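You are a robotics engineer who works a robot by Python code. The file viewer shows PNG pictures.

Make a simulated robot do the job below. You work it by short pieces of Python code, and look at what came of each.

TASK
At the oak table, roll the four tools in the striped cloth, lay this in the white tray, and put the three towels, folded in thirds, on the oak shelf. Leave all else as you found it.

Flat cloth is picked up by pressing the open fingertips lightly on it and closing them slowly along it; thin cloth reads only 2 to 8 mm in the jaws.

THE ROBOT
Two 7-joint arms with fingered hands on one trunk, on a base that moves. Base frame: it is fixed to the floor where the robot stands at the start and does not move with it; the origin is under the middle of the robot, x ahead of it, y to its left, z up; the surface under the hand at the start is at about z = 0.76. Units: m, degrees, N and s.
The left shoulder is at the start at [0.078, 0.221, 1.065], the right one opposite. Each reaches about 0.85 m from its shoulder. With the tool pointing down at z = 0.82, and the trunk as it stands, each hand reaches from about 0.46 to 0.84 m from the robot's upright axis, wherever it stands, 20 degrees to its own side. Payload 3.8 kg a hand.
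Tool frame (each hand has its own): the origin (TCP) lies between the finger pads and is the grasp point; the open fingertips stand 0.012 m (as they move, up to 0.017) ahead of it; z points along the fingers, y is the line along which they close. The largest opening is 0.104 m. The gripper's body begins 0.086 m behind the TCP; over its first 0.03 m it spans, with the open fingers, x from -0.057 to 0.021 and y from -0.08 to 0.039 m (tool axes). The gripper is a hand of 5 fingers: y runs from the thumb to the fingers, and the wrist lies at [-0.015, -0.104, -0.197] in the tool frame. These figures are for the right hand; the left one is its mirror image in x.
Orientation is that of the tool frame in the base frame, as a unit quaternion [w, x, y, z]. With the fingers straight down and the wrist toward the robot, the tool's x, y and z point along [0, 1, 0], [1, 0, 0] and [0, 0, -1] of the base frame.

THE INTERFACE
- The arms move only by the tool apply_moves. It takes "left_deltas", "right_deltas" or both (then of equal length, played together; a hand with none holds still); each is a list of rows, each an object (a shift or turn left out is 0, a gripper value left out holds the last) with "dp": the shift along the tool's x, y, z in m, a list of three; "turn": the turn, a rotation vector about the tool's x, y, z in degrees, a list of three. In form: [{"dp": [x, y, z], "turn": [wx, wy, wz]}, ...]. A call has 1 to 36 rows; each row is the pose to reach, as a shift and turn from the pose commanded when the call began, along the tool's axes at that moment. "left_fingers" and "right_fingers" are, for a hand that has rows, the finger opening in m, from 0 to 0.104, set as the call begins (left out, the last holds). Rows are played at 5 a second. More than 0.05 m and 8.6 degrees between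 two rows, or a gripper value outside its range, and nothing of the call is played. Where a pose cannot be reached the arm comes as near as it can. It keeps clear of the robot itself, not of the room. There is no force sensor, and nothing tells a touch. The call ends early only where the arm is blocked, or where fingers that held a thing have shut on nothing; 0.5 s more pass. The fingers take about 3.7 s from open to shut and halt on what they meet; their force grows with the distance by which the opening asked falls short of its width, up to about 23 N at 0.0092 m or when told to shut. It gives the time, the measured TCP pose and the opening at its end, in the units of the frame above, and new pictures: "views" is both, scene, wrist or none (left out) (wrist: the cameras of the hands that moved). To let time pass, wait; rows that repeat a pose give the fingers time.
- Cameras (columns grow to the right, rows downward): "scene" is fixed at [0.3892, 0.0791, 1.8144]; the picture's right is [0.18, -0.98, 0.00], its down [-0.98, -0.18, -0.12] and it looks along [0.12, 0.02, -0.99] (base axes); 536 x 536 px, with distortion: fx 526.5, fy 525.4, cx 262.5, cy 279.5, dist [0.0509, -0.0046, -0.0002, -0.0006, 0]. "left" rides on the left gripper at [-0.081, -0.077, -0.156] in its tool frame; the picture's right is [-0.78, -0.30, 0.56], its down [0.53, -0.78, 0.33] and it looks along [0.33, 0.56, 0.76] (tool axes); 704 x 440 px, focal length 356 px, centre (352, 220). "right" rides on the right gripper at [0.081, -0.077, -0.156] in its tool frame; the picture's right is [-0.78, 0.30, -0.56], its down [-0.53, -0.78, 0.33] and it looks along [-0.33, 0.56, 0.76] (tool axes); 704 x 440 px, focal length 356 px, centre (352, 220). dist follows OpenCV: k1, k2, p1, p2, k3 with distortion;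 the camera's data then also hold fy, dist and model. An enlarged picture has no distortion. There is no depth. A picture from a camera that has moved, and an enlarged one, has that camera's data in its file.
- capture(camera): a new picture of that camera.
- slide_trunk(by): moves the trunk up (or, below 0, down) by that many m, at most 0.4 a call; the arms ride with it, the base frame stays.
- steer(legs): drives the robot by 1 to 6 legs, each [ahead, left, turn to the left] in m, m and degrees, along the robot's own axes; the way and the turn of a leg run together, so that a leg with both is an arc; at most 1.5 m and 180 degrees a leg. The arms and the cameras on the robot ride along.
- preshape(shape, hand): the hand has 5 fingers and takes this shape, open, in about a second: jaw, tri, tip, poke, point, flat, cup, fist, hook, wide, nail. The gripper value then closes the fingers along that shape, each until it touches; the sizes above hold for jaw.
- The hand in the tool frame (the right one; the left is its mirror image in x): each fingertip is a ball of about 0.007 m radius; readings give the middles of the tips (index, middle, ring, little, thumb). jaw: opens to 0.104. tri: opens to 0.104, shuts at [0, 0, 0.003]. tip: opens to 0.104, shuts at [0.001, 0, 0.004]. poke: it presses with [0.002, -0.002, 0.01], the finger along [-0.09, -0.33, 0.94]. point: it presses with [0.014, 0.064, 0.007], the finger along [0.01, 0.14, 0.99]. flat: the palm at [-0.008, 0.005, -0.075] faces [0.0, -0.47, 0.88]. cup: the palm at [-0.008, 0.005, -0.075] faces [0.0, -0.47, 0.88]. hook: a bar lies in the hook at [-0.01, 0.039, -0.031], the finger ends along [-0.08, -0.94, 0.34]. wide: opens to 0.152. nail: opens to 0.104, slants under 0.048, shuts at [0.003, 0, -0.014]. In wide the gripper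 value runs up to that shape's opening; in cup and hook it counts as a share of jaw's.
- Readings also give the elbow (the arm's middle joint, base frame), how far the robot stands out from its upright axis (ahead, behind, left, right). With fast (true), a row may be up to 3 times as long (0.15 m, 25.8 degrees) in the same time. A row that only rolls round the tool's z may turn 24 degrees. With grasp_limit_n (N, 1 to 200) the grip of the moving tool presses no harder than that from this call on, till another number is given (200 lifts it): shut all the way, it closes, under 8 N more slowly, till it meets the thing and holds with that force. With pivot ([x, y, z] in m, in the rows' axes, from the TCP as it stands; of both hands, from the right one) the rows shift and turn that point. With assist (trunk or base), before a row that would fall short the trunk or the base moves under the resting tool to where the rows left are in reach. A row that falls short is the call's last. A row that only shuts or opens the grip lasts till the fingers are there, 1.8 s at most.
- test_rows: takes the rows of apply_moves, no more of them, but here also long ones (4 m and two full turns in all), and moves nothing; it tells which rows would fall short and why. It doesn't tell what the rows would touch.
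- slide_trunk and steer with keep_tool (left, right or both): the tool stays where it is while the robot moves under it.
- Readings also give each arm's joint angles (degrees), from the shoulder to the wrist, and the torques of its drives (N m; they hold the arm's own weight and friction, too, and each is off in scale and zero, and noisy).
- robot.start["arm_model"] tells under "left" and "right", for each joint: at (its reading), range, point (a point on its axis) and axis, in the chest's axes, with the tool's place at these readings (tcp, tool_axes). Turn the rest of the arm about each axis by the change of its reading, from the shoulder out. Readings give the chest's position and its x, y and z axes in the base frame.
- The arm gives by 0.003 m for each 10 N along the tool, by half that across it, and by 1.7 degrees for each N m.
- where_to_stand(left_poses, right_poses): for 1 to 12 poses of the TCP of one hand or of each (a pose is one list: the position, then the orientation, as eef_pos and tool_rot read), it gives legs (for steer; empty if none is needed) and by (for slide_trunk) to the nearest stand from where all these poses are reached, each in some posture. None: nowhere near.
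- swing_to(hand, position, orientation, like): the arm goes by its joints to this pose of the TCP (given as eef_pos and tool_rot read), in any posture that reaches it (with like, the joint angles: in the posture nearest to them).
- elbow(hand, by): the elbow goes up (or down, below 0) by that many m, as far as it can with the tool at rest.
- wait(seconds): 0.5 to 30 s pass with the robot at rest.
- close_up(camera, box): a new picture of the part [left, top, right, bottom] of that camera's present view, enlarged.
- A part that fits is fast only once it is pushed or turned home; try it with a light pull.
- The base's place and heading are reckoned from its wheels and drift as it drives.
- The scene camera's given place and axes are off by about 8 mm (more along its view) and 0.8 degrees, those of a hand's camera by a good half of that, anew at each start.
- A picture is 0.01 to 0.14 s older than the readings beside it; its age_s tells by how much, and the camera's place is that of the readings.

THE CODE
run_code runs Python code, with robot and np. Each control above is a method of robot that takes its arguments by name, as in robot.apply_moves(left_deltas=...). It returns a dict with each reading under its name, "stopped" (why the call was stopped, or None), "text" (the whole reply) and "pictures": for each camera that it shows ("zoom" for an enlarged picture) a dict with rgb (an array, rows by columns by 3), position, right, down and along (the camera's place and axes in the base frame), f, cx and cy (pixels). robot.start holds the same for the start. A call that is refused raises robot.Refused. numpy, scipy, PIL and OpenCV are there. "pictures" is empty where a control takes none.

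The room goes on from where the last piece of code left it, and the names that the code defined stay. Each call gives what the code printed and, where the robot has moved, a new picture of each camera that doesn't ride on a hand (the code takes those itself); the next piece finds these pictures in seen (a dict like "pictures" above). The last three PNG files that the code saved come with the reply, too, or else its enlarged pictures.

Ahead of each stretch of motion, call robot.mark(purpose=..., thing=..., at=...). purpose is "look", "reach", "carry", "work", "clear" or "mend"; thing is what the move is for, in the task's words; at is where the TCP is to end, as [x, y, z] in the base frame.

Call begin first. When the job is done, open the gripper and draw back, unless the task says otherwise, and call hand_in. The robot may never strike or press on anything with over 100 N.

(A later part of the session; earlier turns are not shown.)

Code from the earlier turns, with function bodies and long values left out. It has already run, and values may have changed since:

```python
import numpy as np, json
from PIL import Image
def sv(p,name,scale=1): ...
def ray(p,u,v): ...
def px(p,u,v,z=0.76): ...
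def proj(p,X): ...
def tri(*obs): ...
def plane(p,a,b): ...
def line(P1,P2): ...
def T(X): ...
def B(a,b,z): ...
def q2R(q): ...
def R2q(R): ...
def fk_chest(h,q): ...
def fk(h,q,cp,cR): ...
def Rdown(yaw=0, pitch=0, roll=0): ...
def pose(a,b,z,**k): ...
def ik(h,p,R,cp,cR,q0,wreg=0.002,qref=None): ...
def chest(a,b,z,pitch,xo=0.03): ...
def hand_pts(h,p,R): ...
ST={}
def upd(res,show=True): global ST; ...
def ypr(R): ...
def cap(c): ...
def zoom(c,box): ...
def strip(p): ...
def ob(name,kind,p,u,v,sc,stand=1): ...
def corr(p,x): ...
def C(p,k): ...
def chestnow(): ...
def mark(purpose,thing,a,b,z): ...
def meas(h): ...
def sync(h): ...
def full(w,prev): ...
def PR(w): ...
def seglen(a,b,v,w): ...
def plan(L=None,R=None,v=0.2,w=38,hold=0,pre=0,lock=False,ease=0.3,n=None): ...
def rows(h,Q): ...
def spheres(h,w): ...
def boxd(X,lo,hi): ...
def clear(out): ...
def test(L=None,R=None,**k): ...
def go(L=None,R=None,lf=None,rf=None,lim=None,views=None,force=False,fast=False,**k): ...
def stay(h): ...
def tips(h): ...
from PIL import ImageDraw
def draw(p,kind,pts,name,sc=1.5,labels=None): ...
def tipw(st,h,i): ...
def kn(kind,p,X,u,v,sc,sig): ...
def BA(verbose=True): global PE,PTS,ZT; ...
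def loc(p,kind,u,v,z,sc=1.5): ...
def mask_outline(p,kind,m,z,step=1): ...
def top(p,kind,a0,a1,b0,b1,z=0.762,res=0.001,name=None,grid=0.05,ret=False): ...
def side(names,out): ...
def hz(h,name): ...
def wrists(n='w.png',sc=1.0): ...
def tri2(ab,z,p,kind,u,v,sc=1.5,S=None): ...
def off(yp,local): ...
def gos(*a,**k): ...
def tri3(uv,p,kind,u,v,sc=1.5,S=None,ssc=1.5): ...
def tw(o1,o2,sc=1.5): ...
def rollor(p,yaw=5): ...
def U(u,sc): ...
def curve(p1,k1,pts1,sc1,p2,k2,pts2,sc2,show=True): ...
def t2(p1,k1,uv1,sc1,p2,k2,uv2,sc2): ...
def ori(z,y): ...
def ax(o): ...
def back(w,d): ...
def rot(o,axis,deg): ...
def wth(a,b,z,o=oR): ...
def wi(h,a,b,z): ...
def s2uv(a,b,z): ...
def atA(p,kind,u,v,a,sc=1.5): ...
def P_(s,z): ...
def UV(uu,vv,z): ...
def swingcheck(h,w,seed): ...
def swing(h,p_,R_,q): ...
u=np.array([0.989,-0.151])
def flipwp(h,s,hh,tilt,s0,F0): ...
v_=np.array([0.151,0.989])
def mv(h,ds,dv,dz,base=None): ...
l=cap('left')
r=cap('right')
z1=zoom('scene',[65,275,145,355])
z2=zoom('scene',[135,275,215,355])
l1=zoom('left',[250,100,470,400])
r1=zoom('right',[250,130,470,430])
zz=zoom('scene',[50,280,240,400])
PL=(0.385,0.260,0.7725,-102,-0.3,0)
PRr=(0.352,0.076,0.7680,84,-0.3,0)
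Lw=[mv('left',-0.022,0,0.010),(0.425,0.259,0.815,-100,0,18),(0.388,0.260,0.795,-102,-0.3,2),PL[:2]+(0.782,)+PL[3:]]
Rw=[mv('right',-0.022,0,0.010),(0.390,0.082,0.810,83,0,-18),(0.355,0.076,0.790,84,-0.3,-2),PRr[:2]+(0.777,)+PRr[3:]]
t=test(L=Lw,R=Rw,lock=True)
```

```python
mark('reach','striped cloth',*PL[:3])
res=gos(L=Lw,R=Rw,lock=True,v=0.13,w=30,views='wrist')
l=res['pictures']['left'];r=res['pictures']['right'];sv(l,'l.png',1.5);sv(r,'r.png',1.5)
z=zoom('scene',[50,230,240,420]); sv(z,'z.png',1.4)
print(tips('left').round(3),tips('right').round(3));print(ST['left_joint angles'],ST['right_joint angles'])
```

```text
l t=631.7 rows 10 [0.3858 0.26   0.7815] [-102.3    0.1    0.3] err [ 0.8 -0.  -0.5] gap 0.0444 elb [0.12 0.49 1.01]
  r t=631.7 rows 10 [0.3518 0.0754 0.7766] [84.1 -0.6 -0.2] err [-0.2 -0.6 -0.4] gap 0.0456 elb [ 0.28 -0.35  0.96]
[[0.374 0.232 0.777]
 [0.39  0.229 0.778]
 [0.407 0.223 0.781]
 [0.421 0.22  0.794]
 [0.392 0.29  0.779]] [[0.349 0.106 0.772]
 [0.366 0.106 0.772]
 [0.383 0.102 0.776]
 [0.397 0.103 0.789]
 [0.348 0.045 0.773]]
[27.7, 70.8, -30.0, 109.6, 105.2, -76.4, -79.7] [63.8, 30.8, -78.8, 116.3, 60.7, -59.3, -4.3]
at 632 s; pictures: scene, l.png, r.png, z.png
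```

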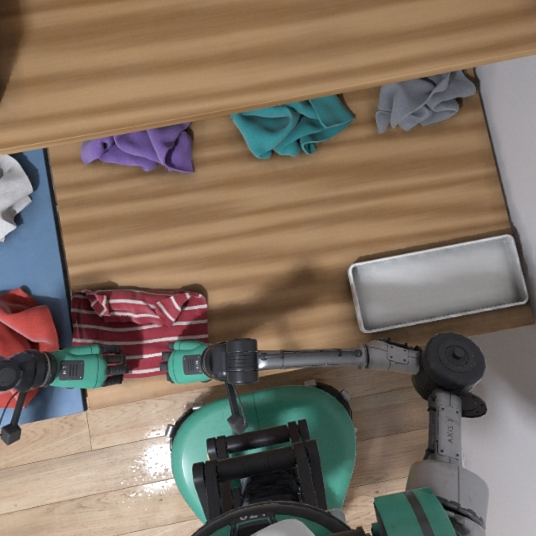

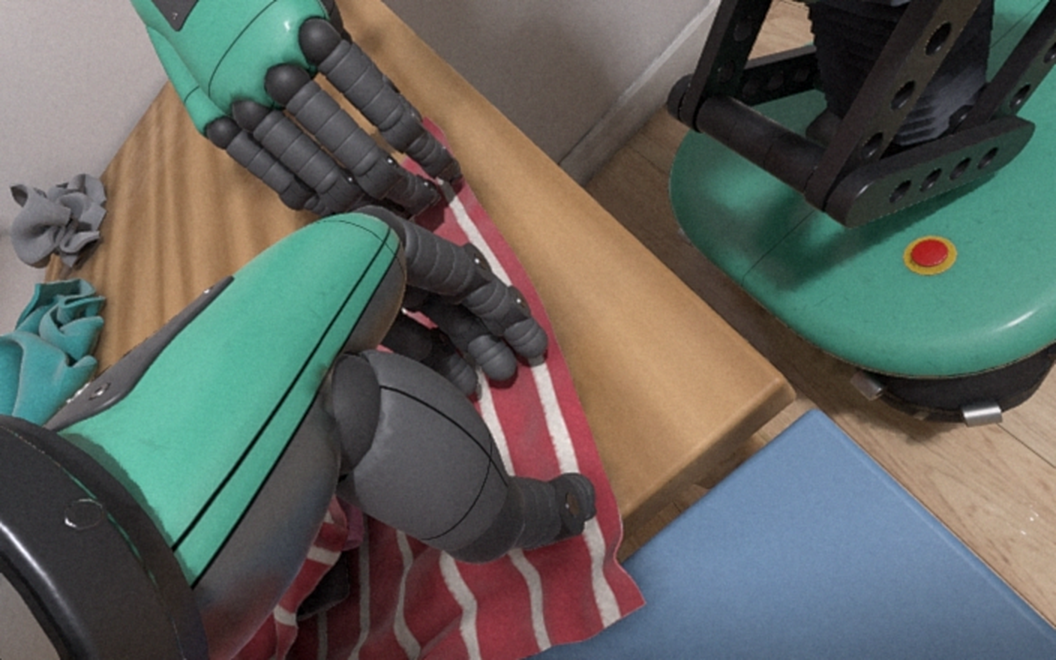

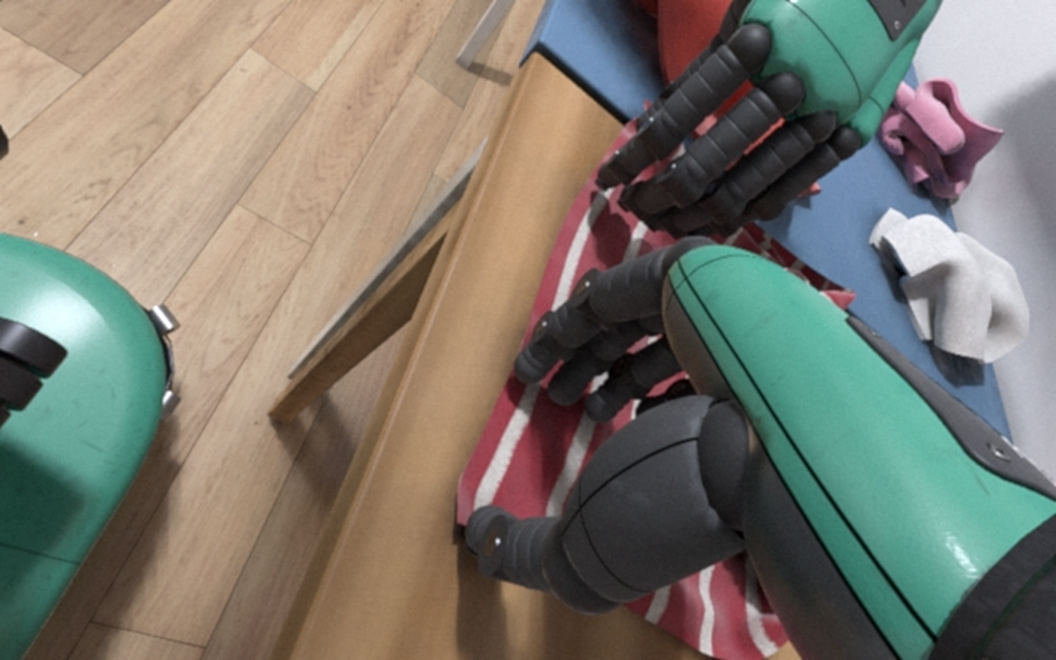

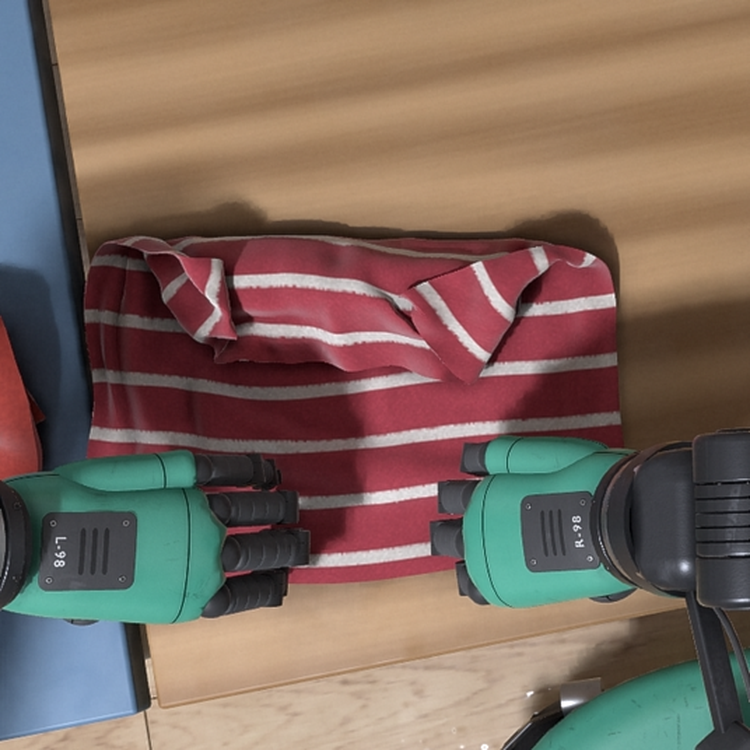

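```python
def topm(p,kind,a0,a1,b0,b1,z,res,name,pts,grid=0.02):
    top(p,kind,a0,a1,b0,b1,z=z,res=res,name=name,grid=grid)
    im=Image.open(name);d=ImageDraw.Draw(im)
    for X in pts:
        x=(b1-X[1])/res;y=(a1-X[0])/res;r_=0.007/res;d.ellipse([x-r_,y-r_,x+r_,y+r_],outline=(0,255,255))
    im.save(name)
topm(l,'left',0.32,0.46,0.18,0.34,0.7655,0.0003,'tl.png',tips('left'))
topm(r,'right',0.30,0.44,0.0,0.16,0.7605,0.0003,'tr.png',tips('right'))
side(['tl.png','tr.png'],'tt.png')
top(z,'scene',0.38,0.60,0.0,0.34,z=0.775,res=0.0004,name='ts.png',grid=0.02)
import os;os.remove('tl.png');os.remove('tr.png')
```

```text
at 632 s; pictures: tt.png, ts.png
```

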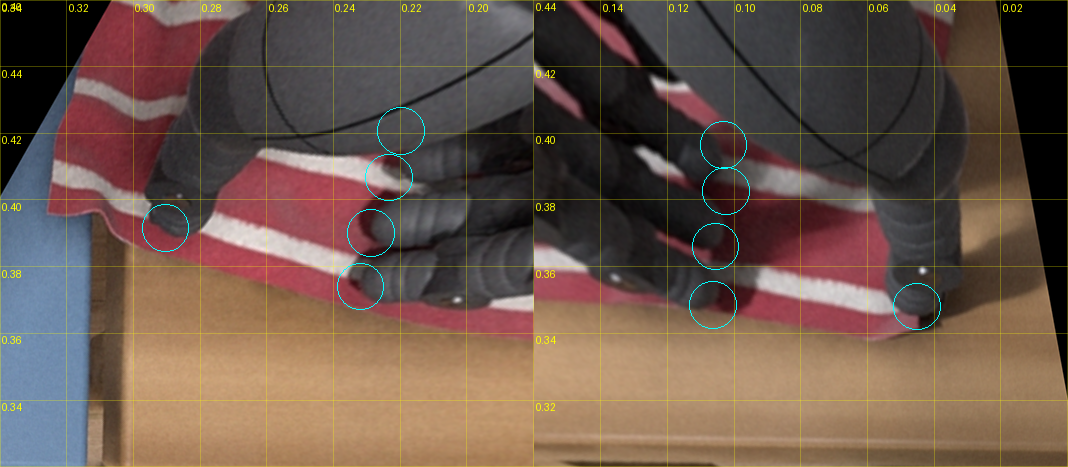

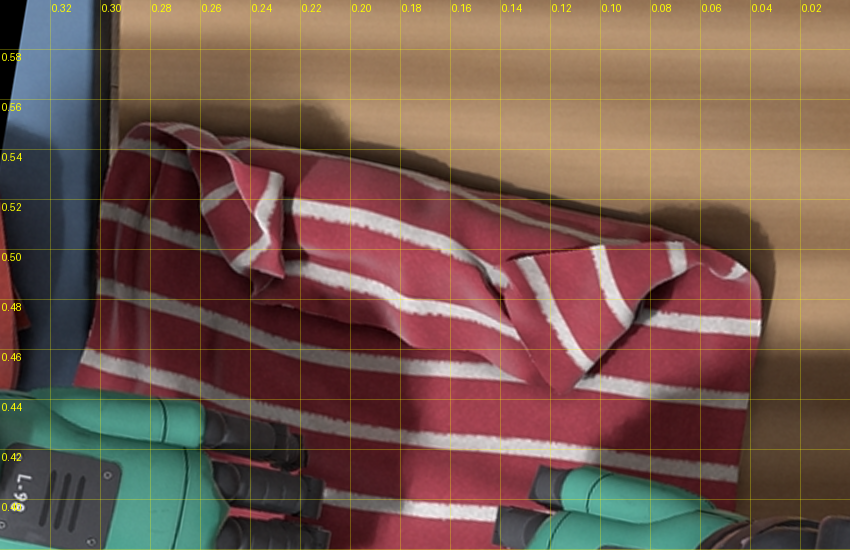

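```python
mark('work','striped cloth',0.385,0.252,0.7725)
gos(L=[(0.385,0.260,0.7725)],R=[(0.352,0.081,0.7672)],v=0.04,n=2)
print(tips('left').round(4),tips('right').round(4))
res=gos(L=[(0.383,0.251,0.7725)],R=[(0.353,0.090,0.7672)],lf=0,rf=0,lim=15,n=9,hold=1,ease=0,views='wrist')
l=res['pictures']['left'];r=res['pictures']['right'];sv(l,'l.png',1.5);sv(r,'r.png',1.5)
print(tips('left').round(4),tips('right').round(4))
```

```text
l t=632.5 rows 2 [0.3861 0.2598 0.7744] [-102.3   -0.1    0.5] err [ 1.1 -0.2  1.9] gap 0.0448 elb [0.12 0.49 1.01]
  r t=632.5 rows 2 [0.3522 0.0806 0.7698] [84.1 -0.3 -0.3] err [ 0.2 -0.4  2.6] gap 0.0452 elb [ 0.28 -0.34  0.96]
[[0.3743 0.2316 0.7697]
 [0.3903 0.2285 0.7708]
 [0.407  0.2232 0.7742]
 [0.4209 0.2195 0.7865]
 [0.3926 0.2914 0.7716]] [[0.3499 0.1105 0.7667]
 [0.366  0.1093 0.7658]
 [0.383  0.1076 0.769 ]
 [0.3969 0.1083 0.7825]
 [0.3489 0.0495 0.7675]]
  l t=635.0 rows 10 [0.384  0.2494 0.7747] [-102.3    0.3    0.4] err [ 1.  -1.6  2.2] gap 0.0 elb [0.12 0.49 1.01]
  r t=635.0 rows 10 [0.353  0.0907 0.7702] [84.2 -0.1 -0.5] err [-0.   0.7  3. ] gap 0.0 elb [ 0.28 -0.33  0.95]
[[0.3772 0.2441 0.7698]
 [0.395  0.2462 0.7706]
 [0.4116 0.2435 0.7755]
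 [0.4256 0.2376 0.7874]
 [0.3838 0.2508 0.7719]] [[0.3466 0.0996 0.7655]
 [0.3646 0.0914 0.7661]
 [0.381  0.088  0.7702]
 [0.3955 0.0881 0.7826]
 [0.3503 0.0901 0.768 ]]
at 635 s; pictures: scene, l.png, r.png
```

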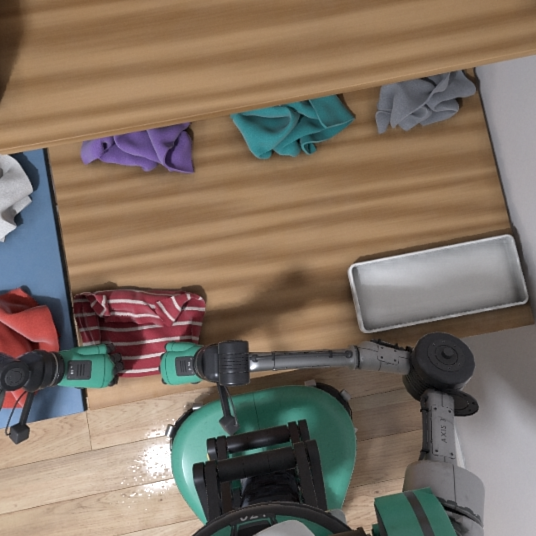

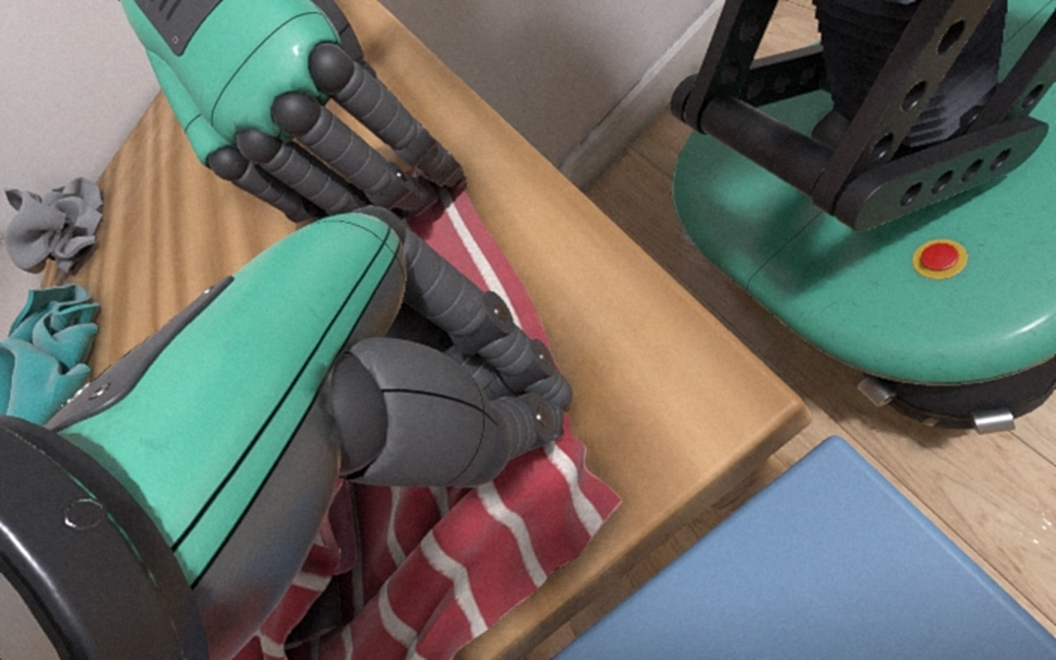

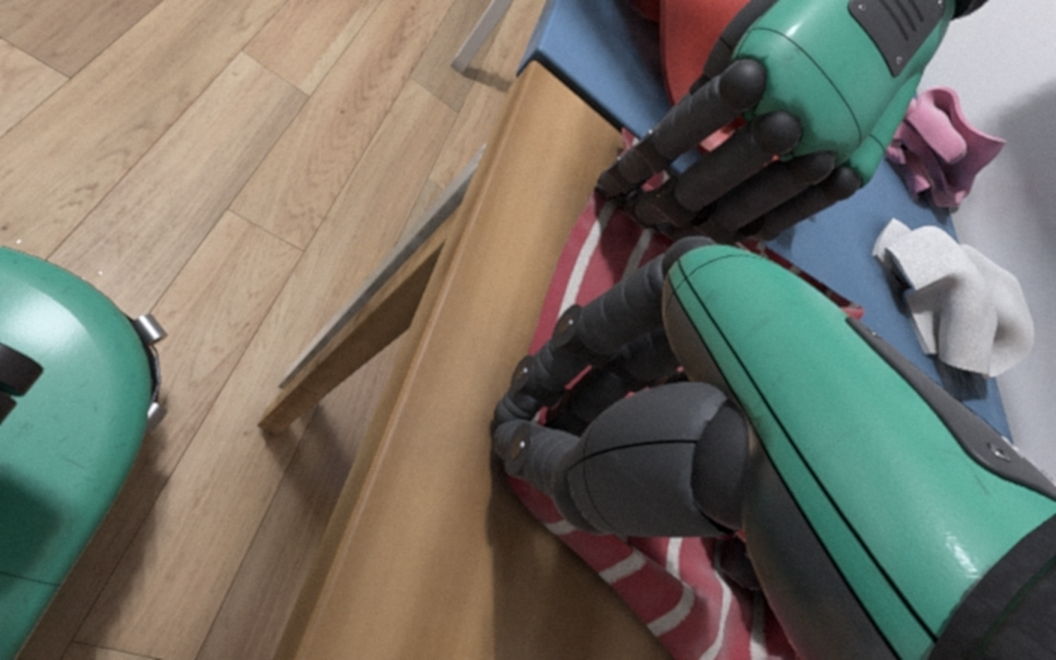

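```python
F0={'left':np.array([0.383,0.250,0.7745]),'right':np.array([0.353,0.0905,0.770])}
def fw2(h,s,hh,tilt,dv=0):
    q=F0[h][:2]+s*u+dv*v_*(1 if h=='left' else -1)
    return (q[0],q[1],F0[h][2]+hh,-100 if h=='left' else 82,0,-tilt if h=='left' else tilt)
arc=[(0.008,0.018,0),(0.028,0.048,3),(0.062,0.072,8),(0.10,0.082,14)]
arc2=[(0.14,0.072,18),(0.168,0.045,18),(0.176,0.015,18)]
t=test(L=[fw2('left',*x) for x in arc+arc2],R=[fw2('right',*x) for x in arc+arc2],lock=True)
if 'every row' in t['text']:
    mark('work','striped cloth',*fw2('left',*arc2[-1])[:3])
    res=gos(L=[fw2('left',*x) for x in arc],R=[fw2('right',*x) for x in arc],lock=True,v=0.1,views='wrist')
    l=res['pictures']['left'];r=res['pictures']['right'];sv(l,'l.png',1.5);sv(r,'r.png',1.5)
    z=zoom('scene',[50,230,240,420]); sv(z,'z.png',1.4)
```

```text
8 rows {'shelf': -0.0, 'wall': 0.226, 'hands': 0.003}
every row is in reach
left fingertips at the last pose, as now bent (base frame): [[0.432, 0.402, 0.789], [0.45, 0.412, 0.784], [0.466, 0.415, 0.782], [0.484, 0.416, 0.789], [0.439, 0.41, 0.788]]
right fingertips at the last pose, as now bent (base frame): [[0.46, 0.257, 0.784], [0.477, 0.253, 0.778], [0.495, 0.256, 0.777], [0.512, 0.262, 0.784], [0.465, 0.249, 0.784]]
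  l t=637.5 rows 9 [0.4826 0.2351 0.8563] [-100.1    0.1  -13.6] err [ 0.7  0.2 -0.2] gap 0.0 elb [0.25 0.41 0.99]
  r t=637.5 rows 9 [0.4513 0.0753 0.8522] [82.4  0.1 13.7] err [-0.6 -0.1  0.2] gap 0.0 elb [ 0.31 -0.31  0.99]
at 638 s; pictures: scene, l.png, r.png, z.png
```

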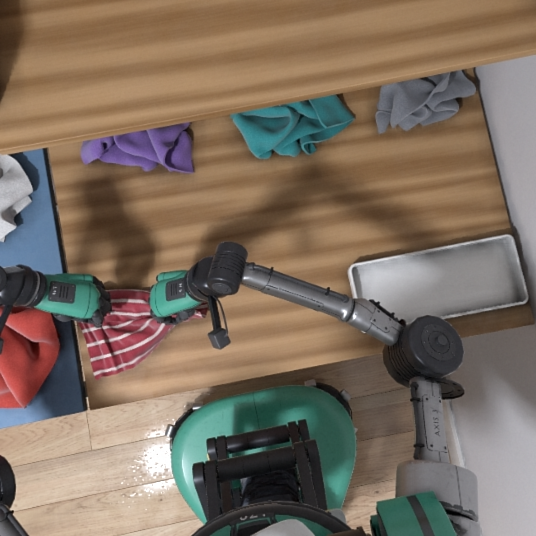

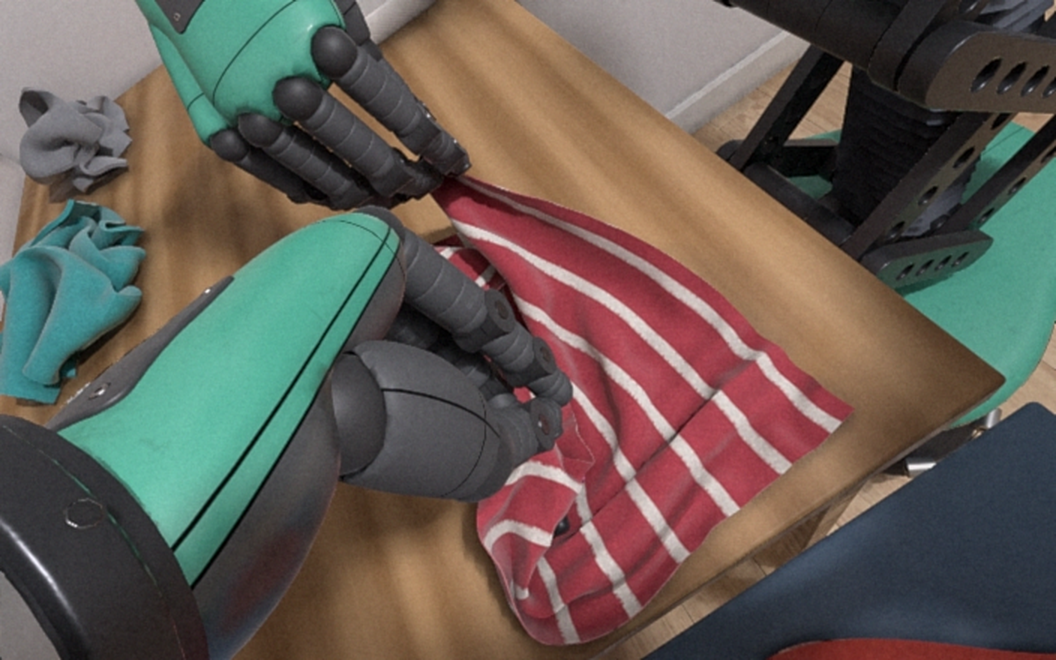

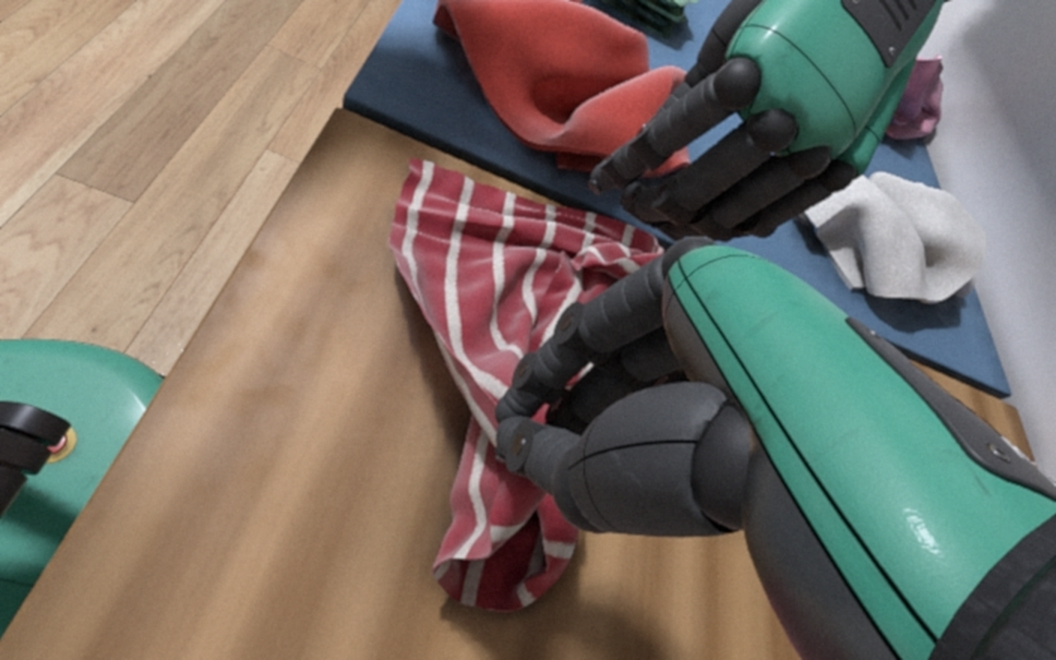

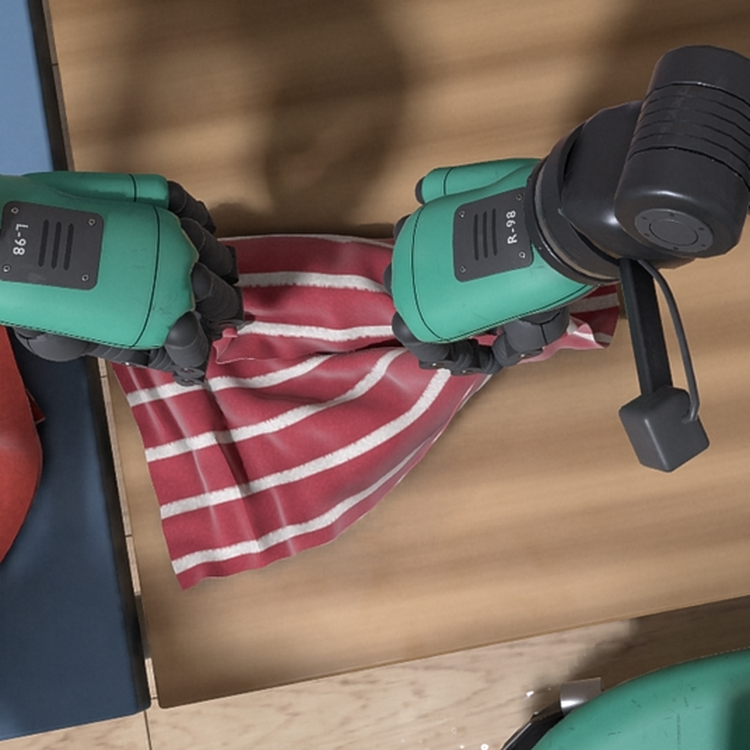

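```python
zz=zoom('scene',[60,310,160,400]);sv(zz,'z.png',1.4)
top(zz,'scene',0.33,0.50,0.12,0.32,z=0.763,res=0.0003,name='ts.png',grid=0.02)
top(l,'left',0.33,0.50,0.12,0.32,z=0.7655,res=0.0003,name='tl.png',grid=0.02)
side(['ts.png','tl.png'],'tt.png')
r1=zoom('right',[230,80,430,280]); sv(r1,'r1.png',1.4)
for n_ in ['ts.png','tl.png']: os.remove(n_)
```

```text
at 638 s; pictures: z.png, tt.png, r1.png
```

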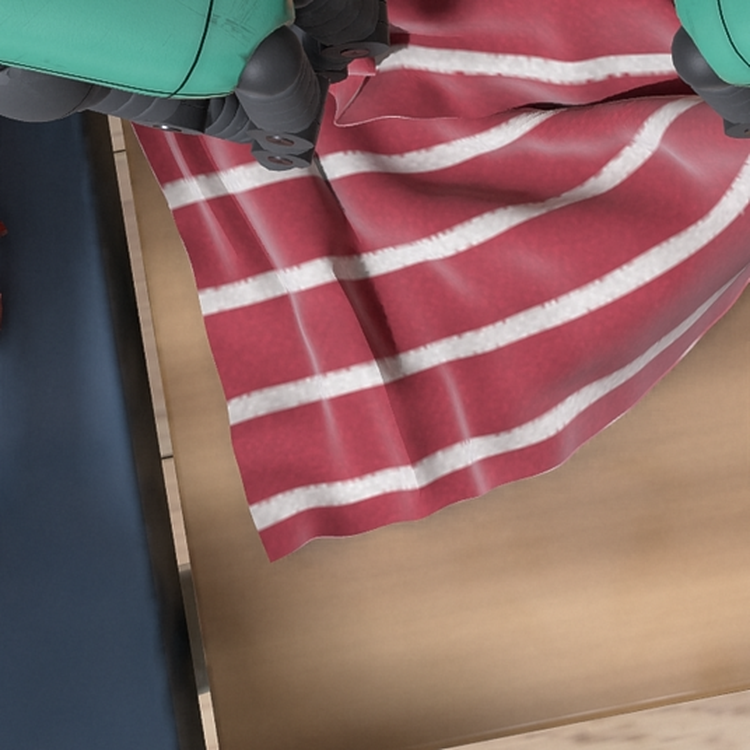

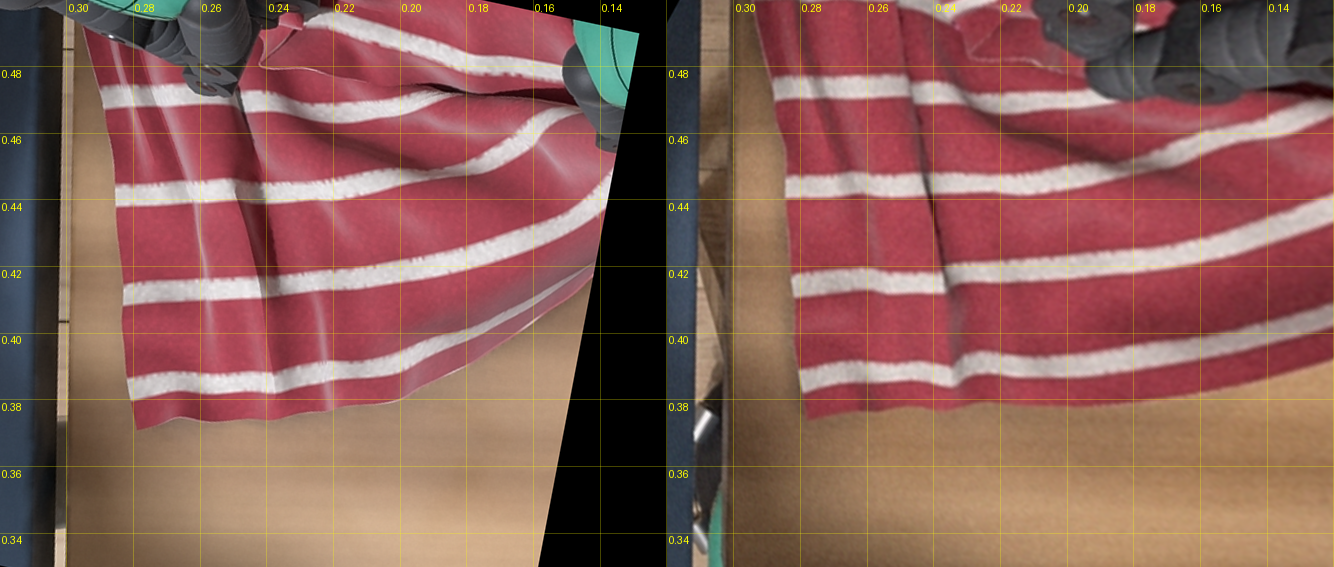

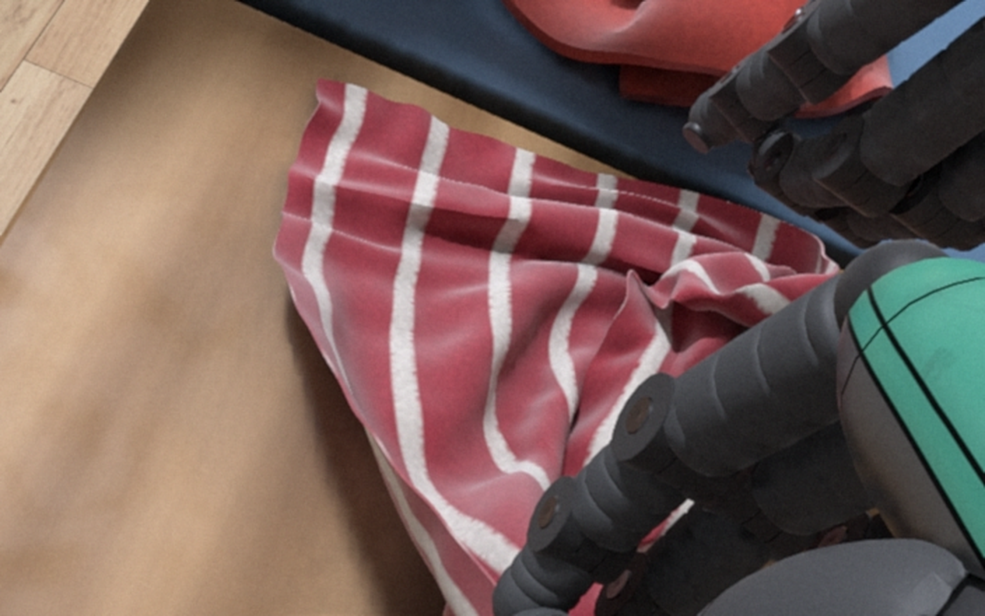

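```python
mark('mend','striped cloth',0.388,0.241,0.772)
gos(L=[(0.43,0.24,0.838,-94,0,-5),(0.392,0.241,0.805,-88,-0.3,0),(0.388,0.241,0.783,-87,-0.3,0),(0.388,0.241,0.772,-87,-0.3,0)],lf=0.046,v=0.1,w=25,force=True)
l=cap('left');topm(l,'left',0.33,0.46,0.16,0.32,0.7655,0.0003,'tl.png',tips('left'));sv(l,'l.png',1.5)
print(tips('left').round(4))
```

```text
l t=639.7 rows 9 [0.3892 0.2403 0.7744] [-87.2   0.    0.2] err [ 1.2 -0.7  2.4] gap 0.044 elb [0.11 0.5  1.02]
[[0.3842 0.2101 0.7703]
 [0.4017 0.2108 0.7699]
 [0.4189 0.2109 0.7748]
 [0.4324 0.2099 0.7868]
 [0.388  0.271  0.7713]]
at 640 s; pictures: scene, tl.png, l.png
```

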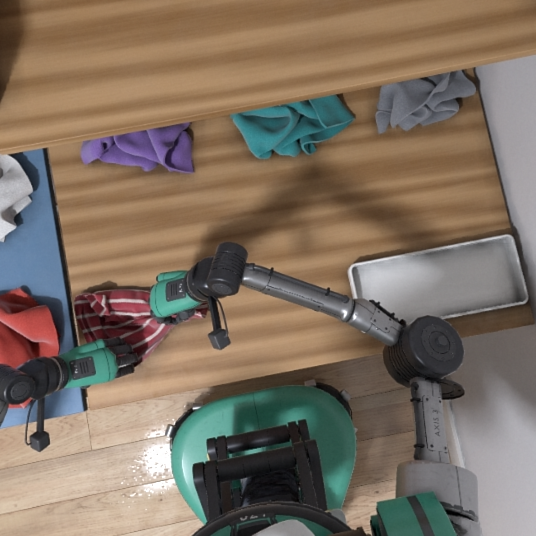

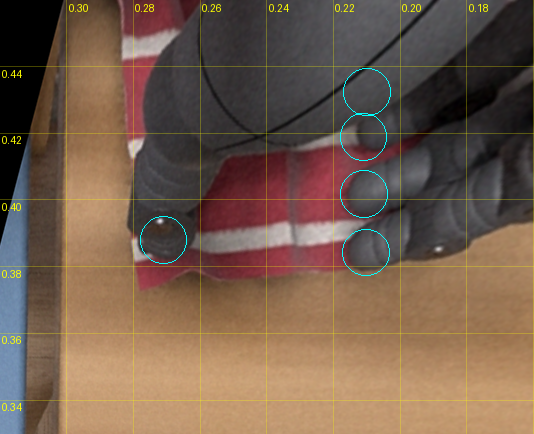

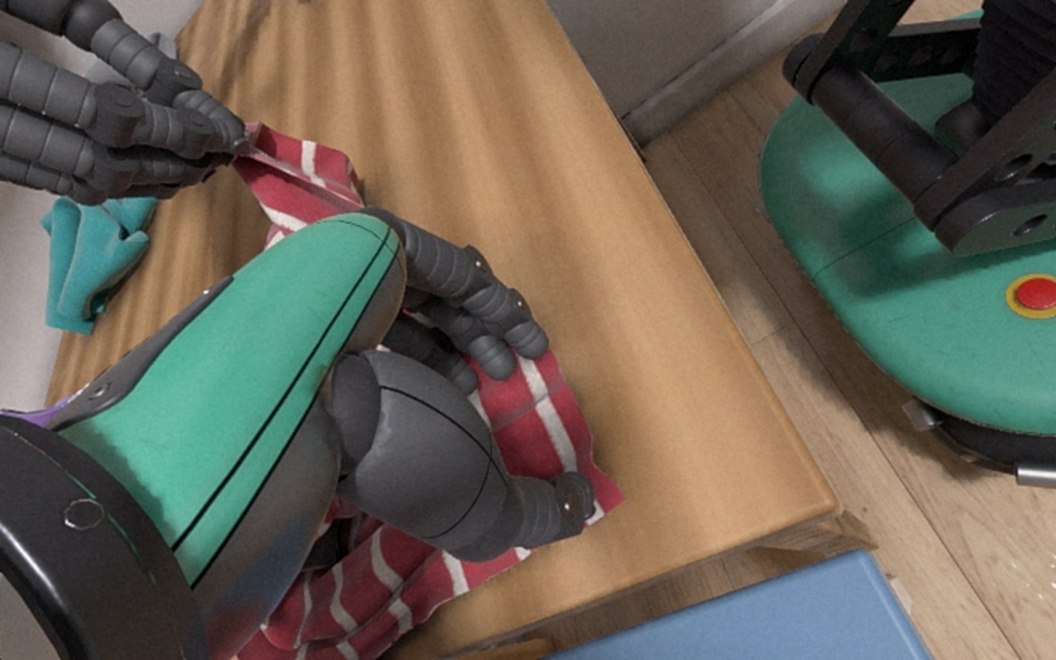

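```python
res=gos(L=[(0.388,0.234,0.772)],lf=0.018,lim=15,n=5,ease=0,force=True,views='wrist')
l=res['pictures']['left'];sv(l,'l.png',1.5)
l1=zoom('left',[280,180,440,340]); sv(l1,'l1.png',1.4)
print(tips('left').round(4))
```

```text
l t=641.2 rows 5 [0.3896 0.234  0.7728] [-87.1   0.2   0.3] err [ 1.6 -0.   0.8] gap 0.014 elb [0.11 0.5  1.02]
[[0.3833 0.2245 0.7703]
 [0.4007 0.2231 0.77  ]
 [0.4176 0.226  0.7712]
 [0.4323 0.2254 0.7847]
 [0.3875 0.2428 0.772 ]]
at 641 s; pictures: scene, l.png, l1.png
```

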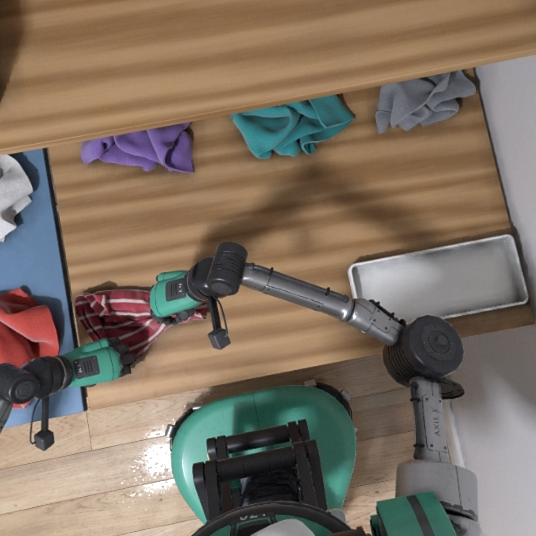

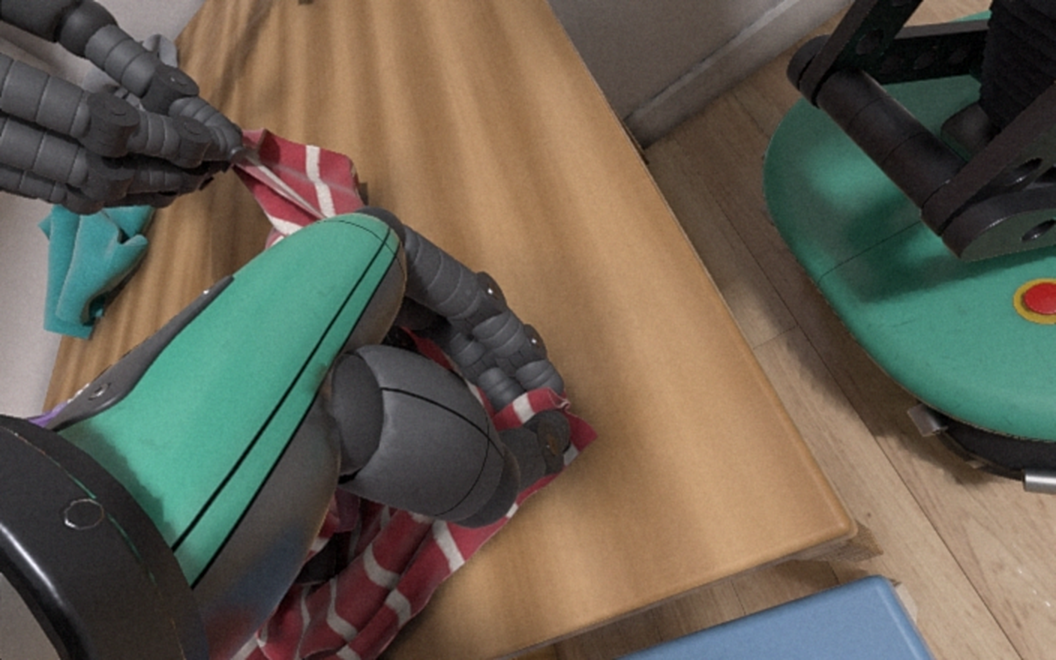

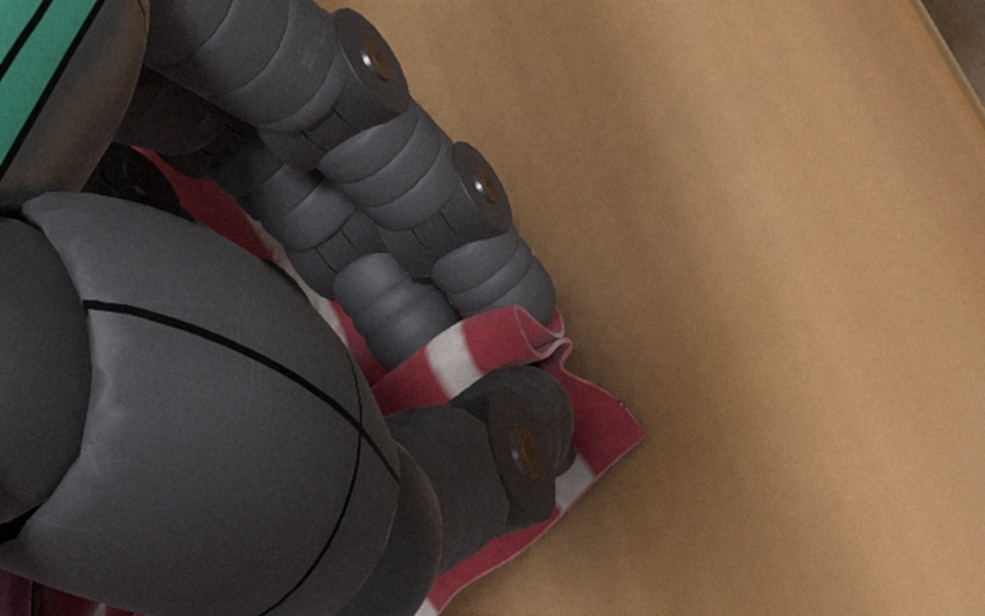

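```python
res=gos(L=[(0.388,0.232,0.772)],lf=0.0,lim=15,n=2,hold=2,ease=0,force=True)
print(tips('left').round(4))
mark('work','striped cloth',0.478,0.232,0.853)
res=gos(L=[(0.394,0.232,0.795,-88,0,0),(0.42,0.233,0.828,-93,0,-4),(0.476,0.235,0.853,-100,0,-13)],v=0.1,force=True,views='wrist')
l=res['pictures']['left'];r=cap('right');sv(l,'l.png',1.5);sv(r,'r.png',1.5)
z=zoom('scene',[50,230,240,420]); sv(z,'z.png',1.4)
```

```text
l t=642.6 rows 4 [0.3893 0.2318 0.7736] [-87.1   0.2   0.4] err [ 1.3 -0.2  1.6] gap 0.0044 elb [0.11 0.49 1.02]
[[0.3841 0.2254 0.7692]
 [0.4012 0.2256 0.7715]
 [0.4173 0.2301 0.7725]
 [0.4326 0.2287 0.7861]
 [0.3872 0.2383 0.7714]]
  l t=644.6 rows 8 [0.4769 0.2349 0.853 ] [-99.9   0.1 -12.7] err [ 0.9 -0.1  0. ] gap 0.0 elb [0.24 0.42 0.98]
at 645 s; pictures: scene, l.png, r.png, z.png
```

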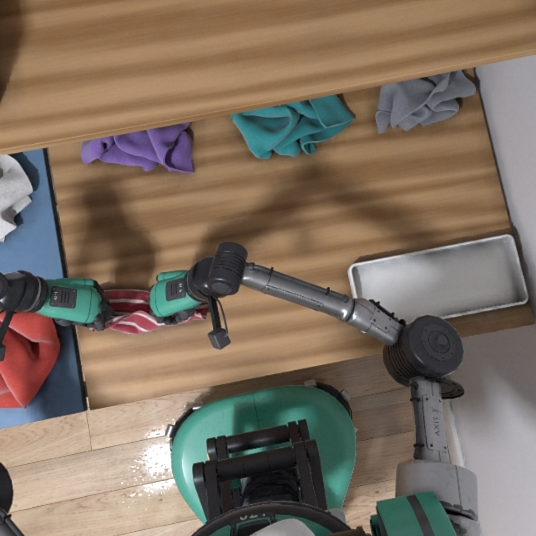

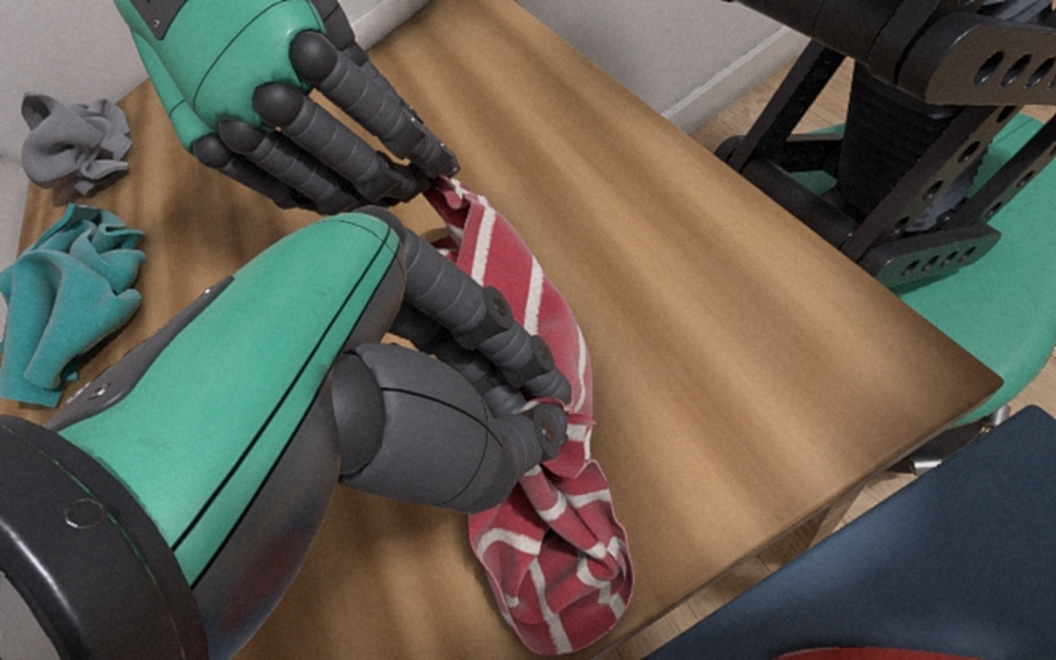

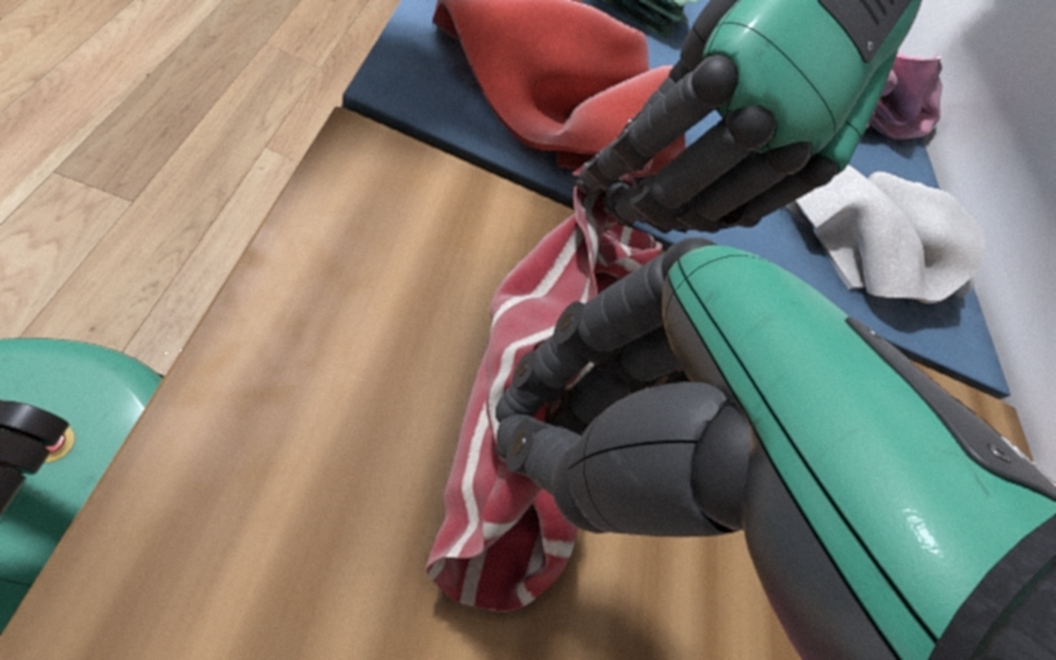

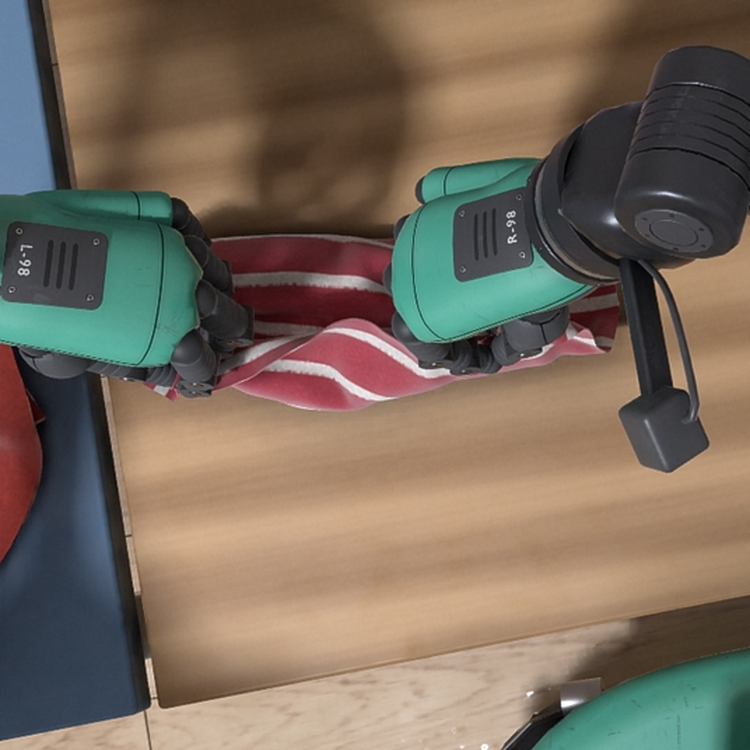

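```python
arc2=[(0.13,0.074,13,0.003),(0.158,0.050,12,0.005)]
Lw=[fw2('left',*x) for x in arc2];Rw=[fw2('right',*x) for x in arc2]
t=test(L=Lw,R=Rw,lock=True)
if 'every row' in t['text']:
    mark('work','striped cloth',*fw2('left',0.175,0.012,12)[:3])
    res=gos(L=Lw,R=Rw,lock=True,v=0.08,views='wrist',force=True)
    l=res['pictures']['left'];r=res['pictures']['right'];sv(l,'l.png',1.5);sv(r,'r.png',1.5)
    z=zoom('scene',[50,210,240,400]); sv(z,'z.png',1.4)
```

```text
4 rows {'shelf': 0.032, 'wall': 0.262, 'hands': 0.004}
every row is in reach
left fingertips at the last pose, as now bent (base frame): [[0.414, 0.403, 0.822], [0.431, 0.408, 0.82], [0.447, 0.416, 0.819], [0.465, 0.417, 0.828], [0.418, 0.416, 0.823]]
right fingertips at the last pose, as now bent (base frame): [[0.443, 0.25, 0.818], [0.462, 0.245, 0.814], [0.479, 0.248, 0.815], [0.495, 0.254, 0.823], [0.449, 0.242, 0.82]]
  l t=646.9 rows 7 [0.5408 0.231  0.8246] [-100.3    0.4  -11.7] err [ 0.8 -0.1  0.1] gap 0.0 elb [0.29 0.37 0.99]
  r t=646.9 rows 7 [0.5092 0.0618 0.8202] [82.3  0.  11.8] err [0.7 0.1 0.2] gap 0.0 elb [ 0.32 -0.29  0.99]
at 647 s; pictures: scene, l.png, r.png, z.png
```

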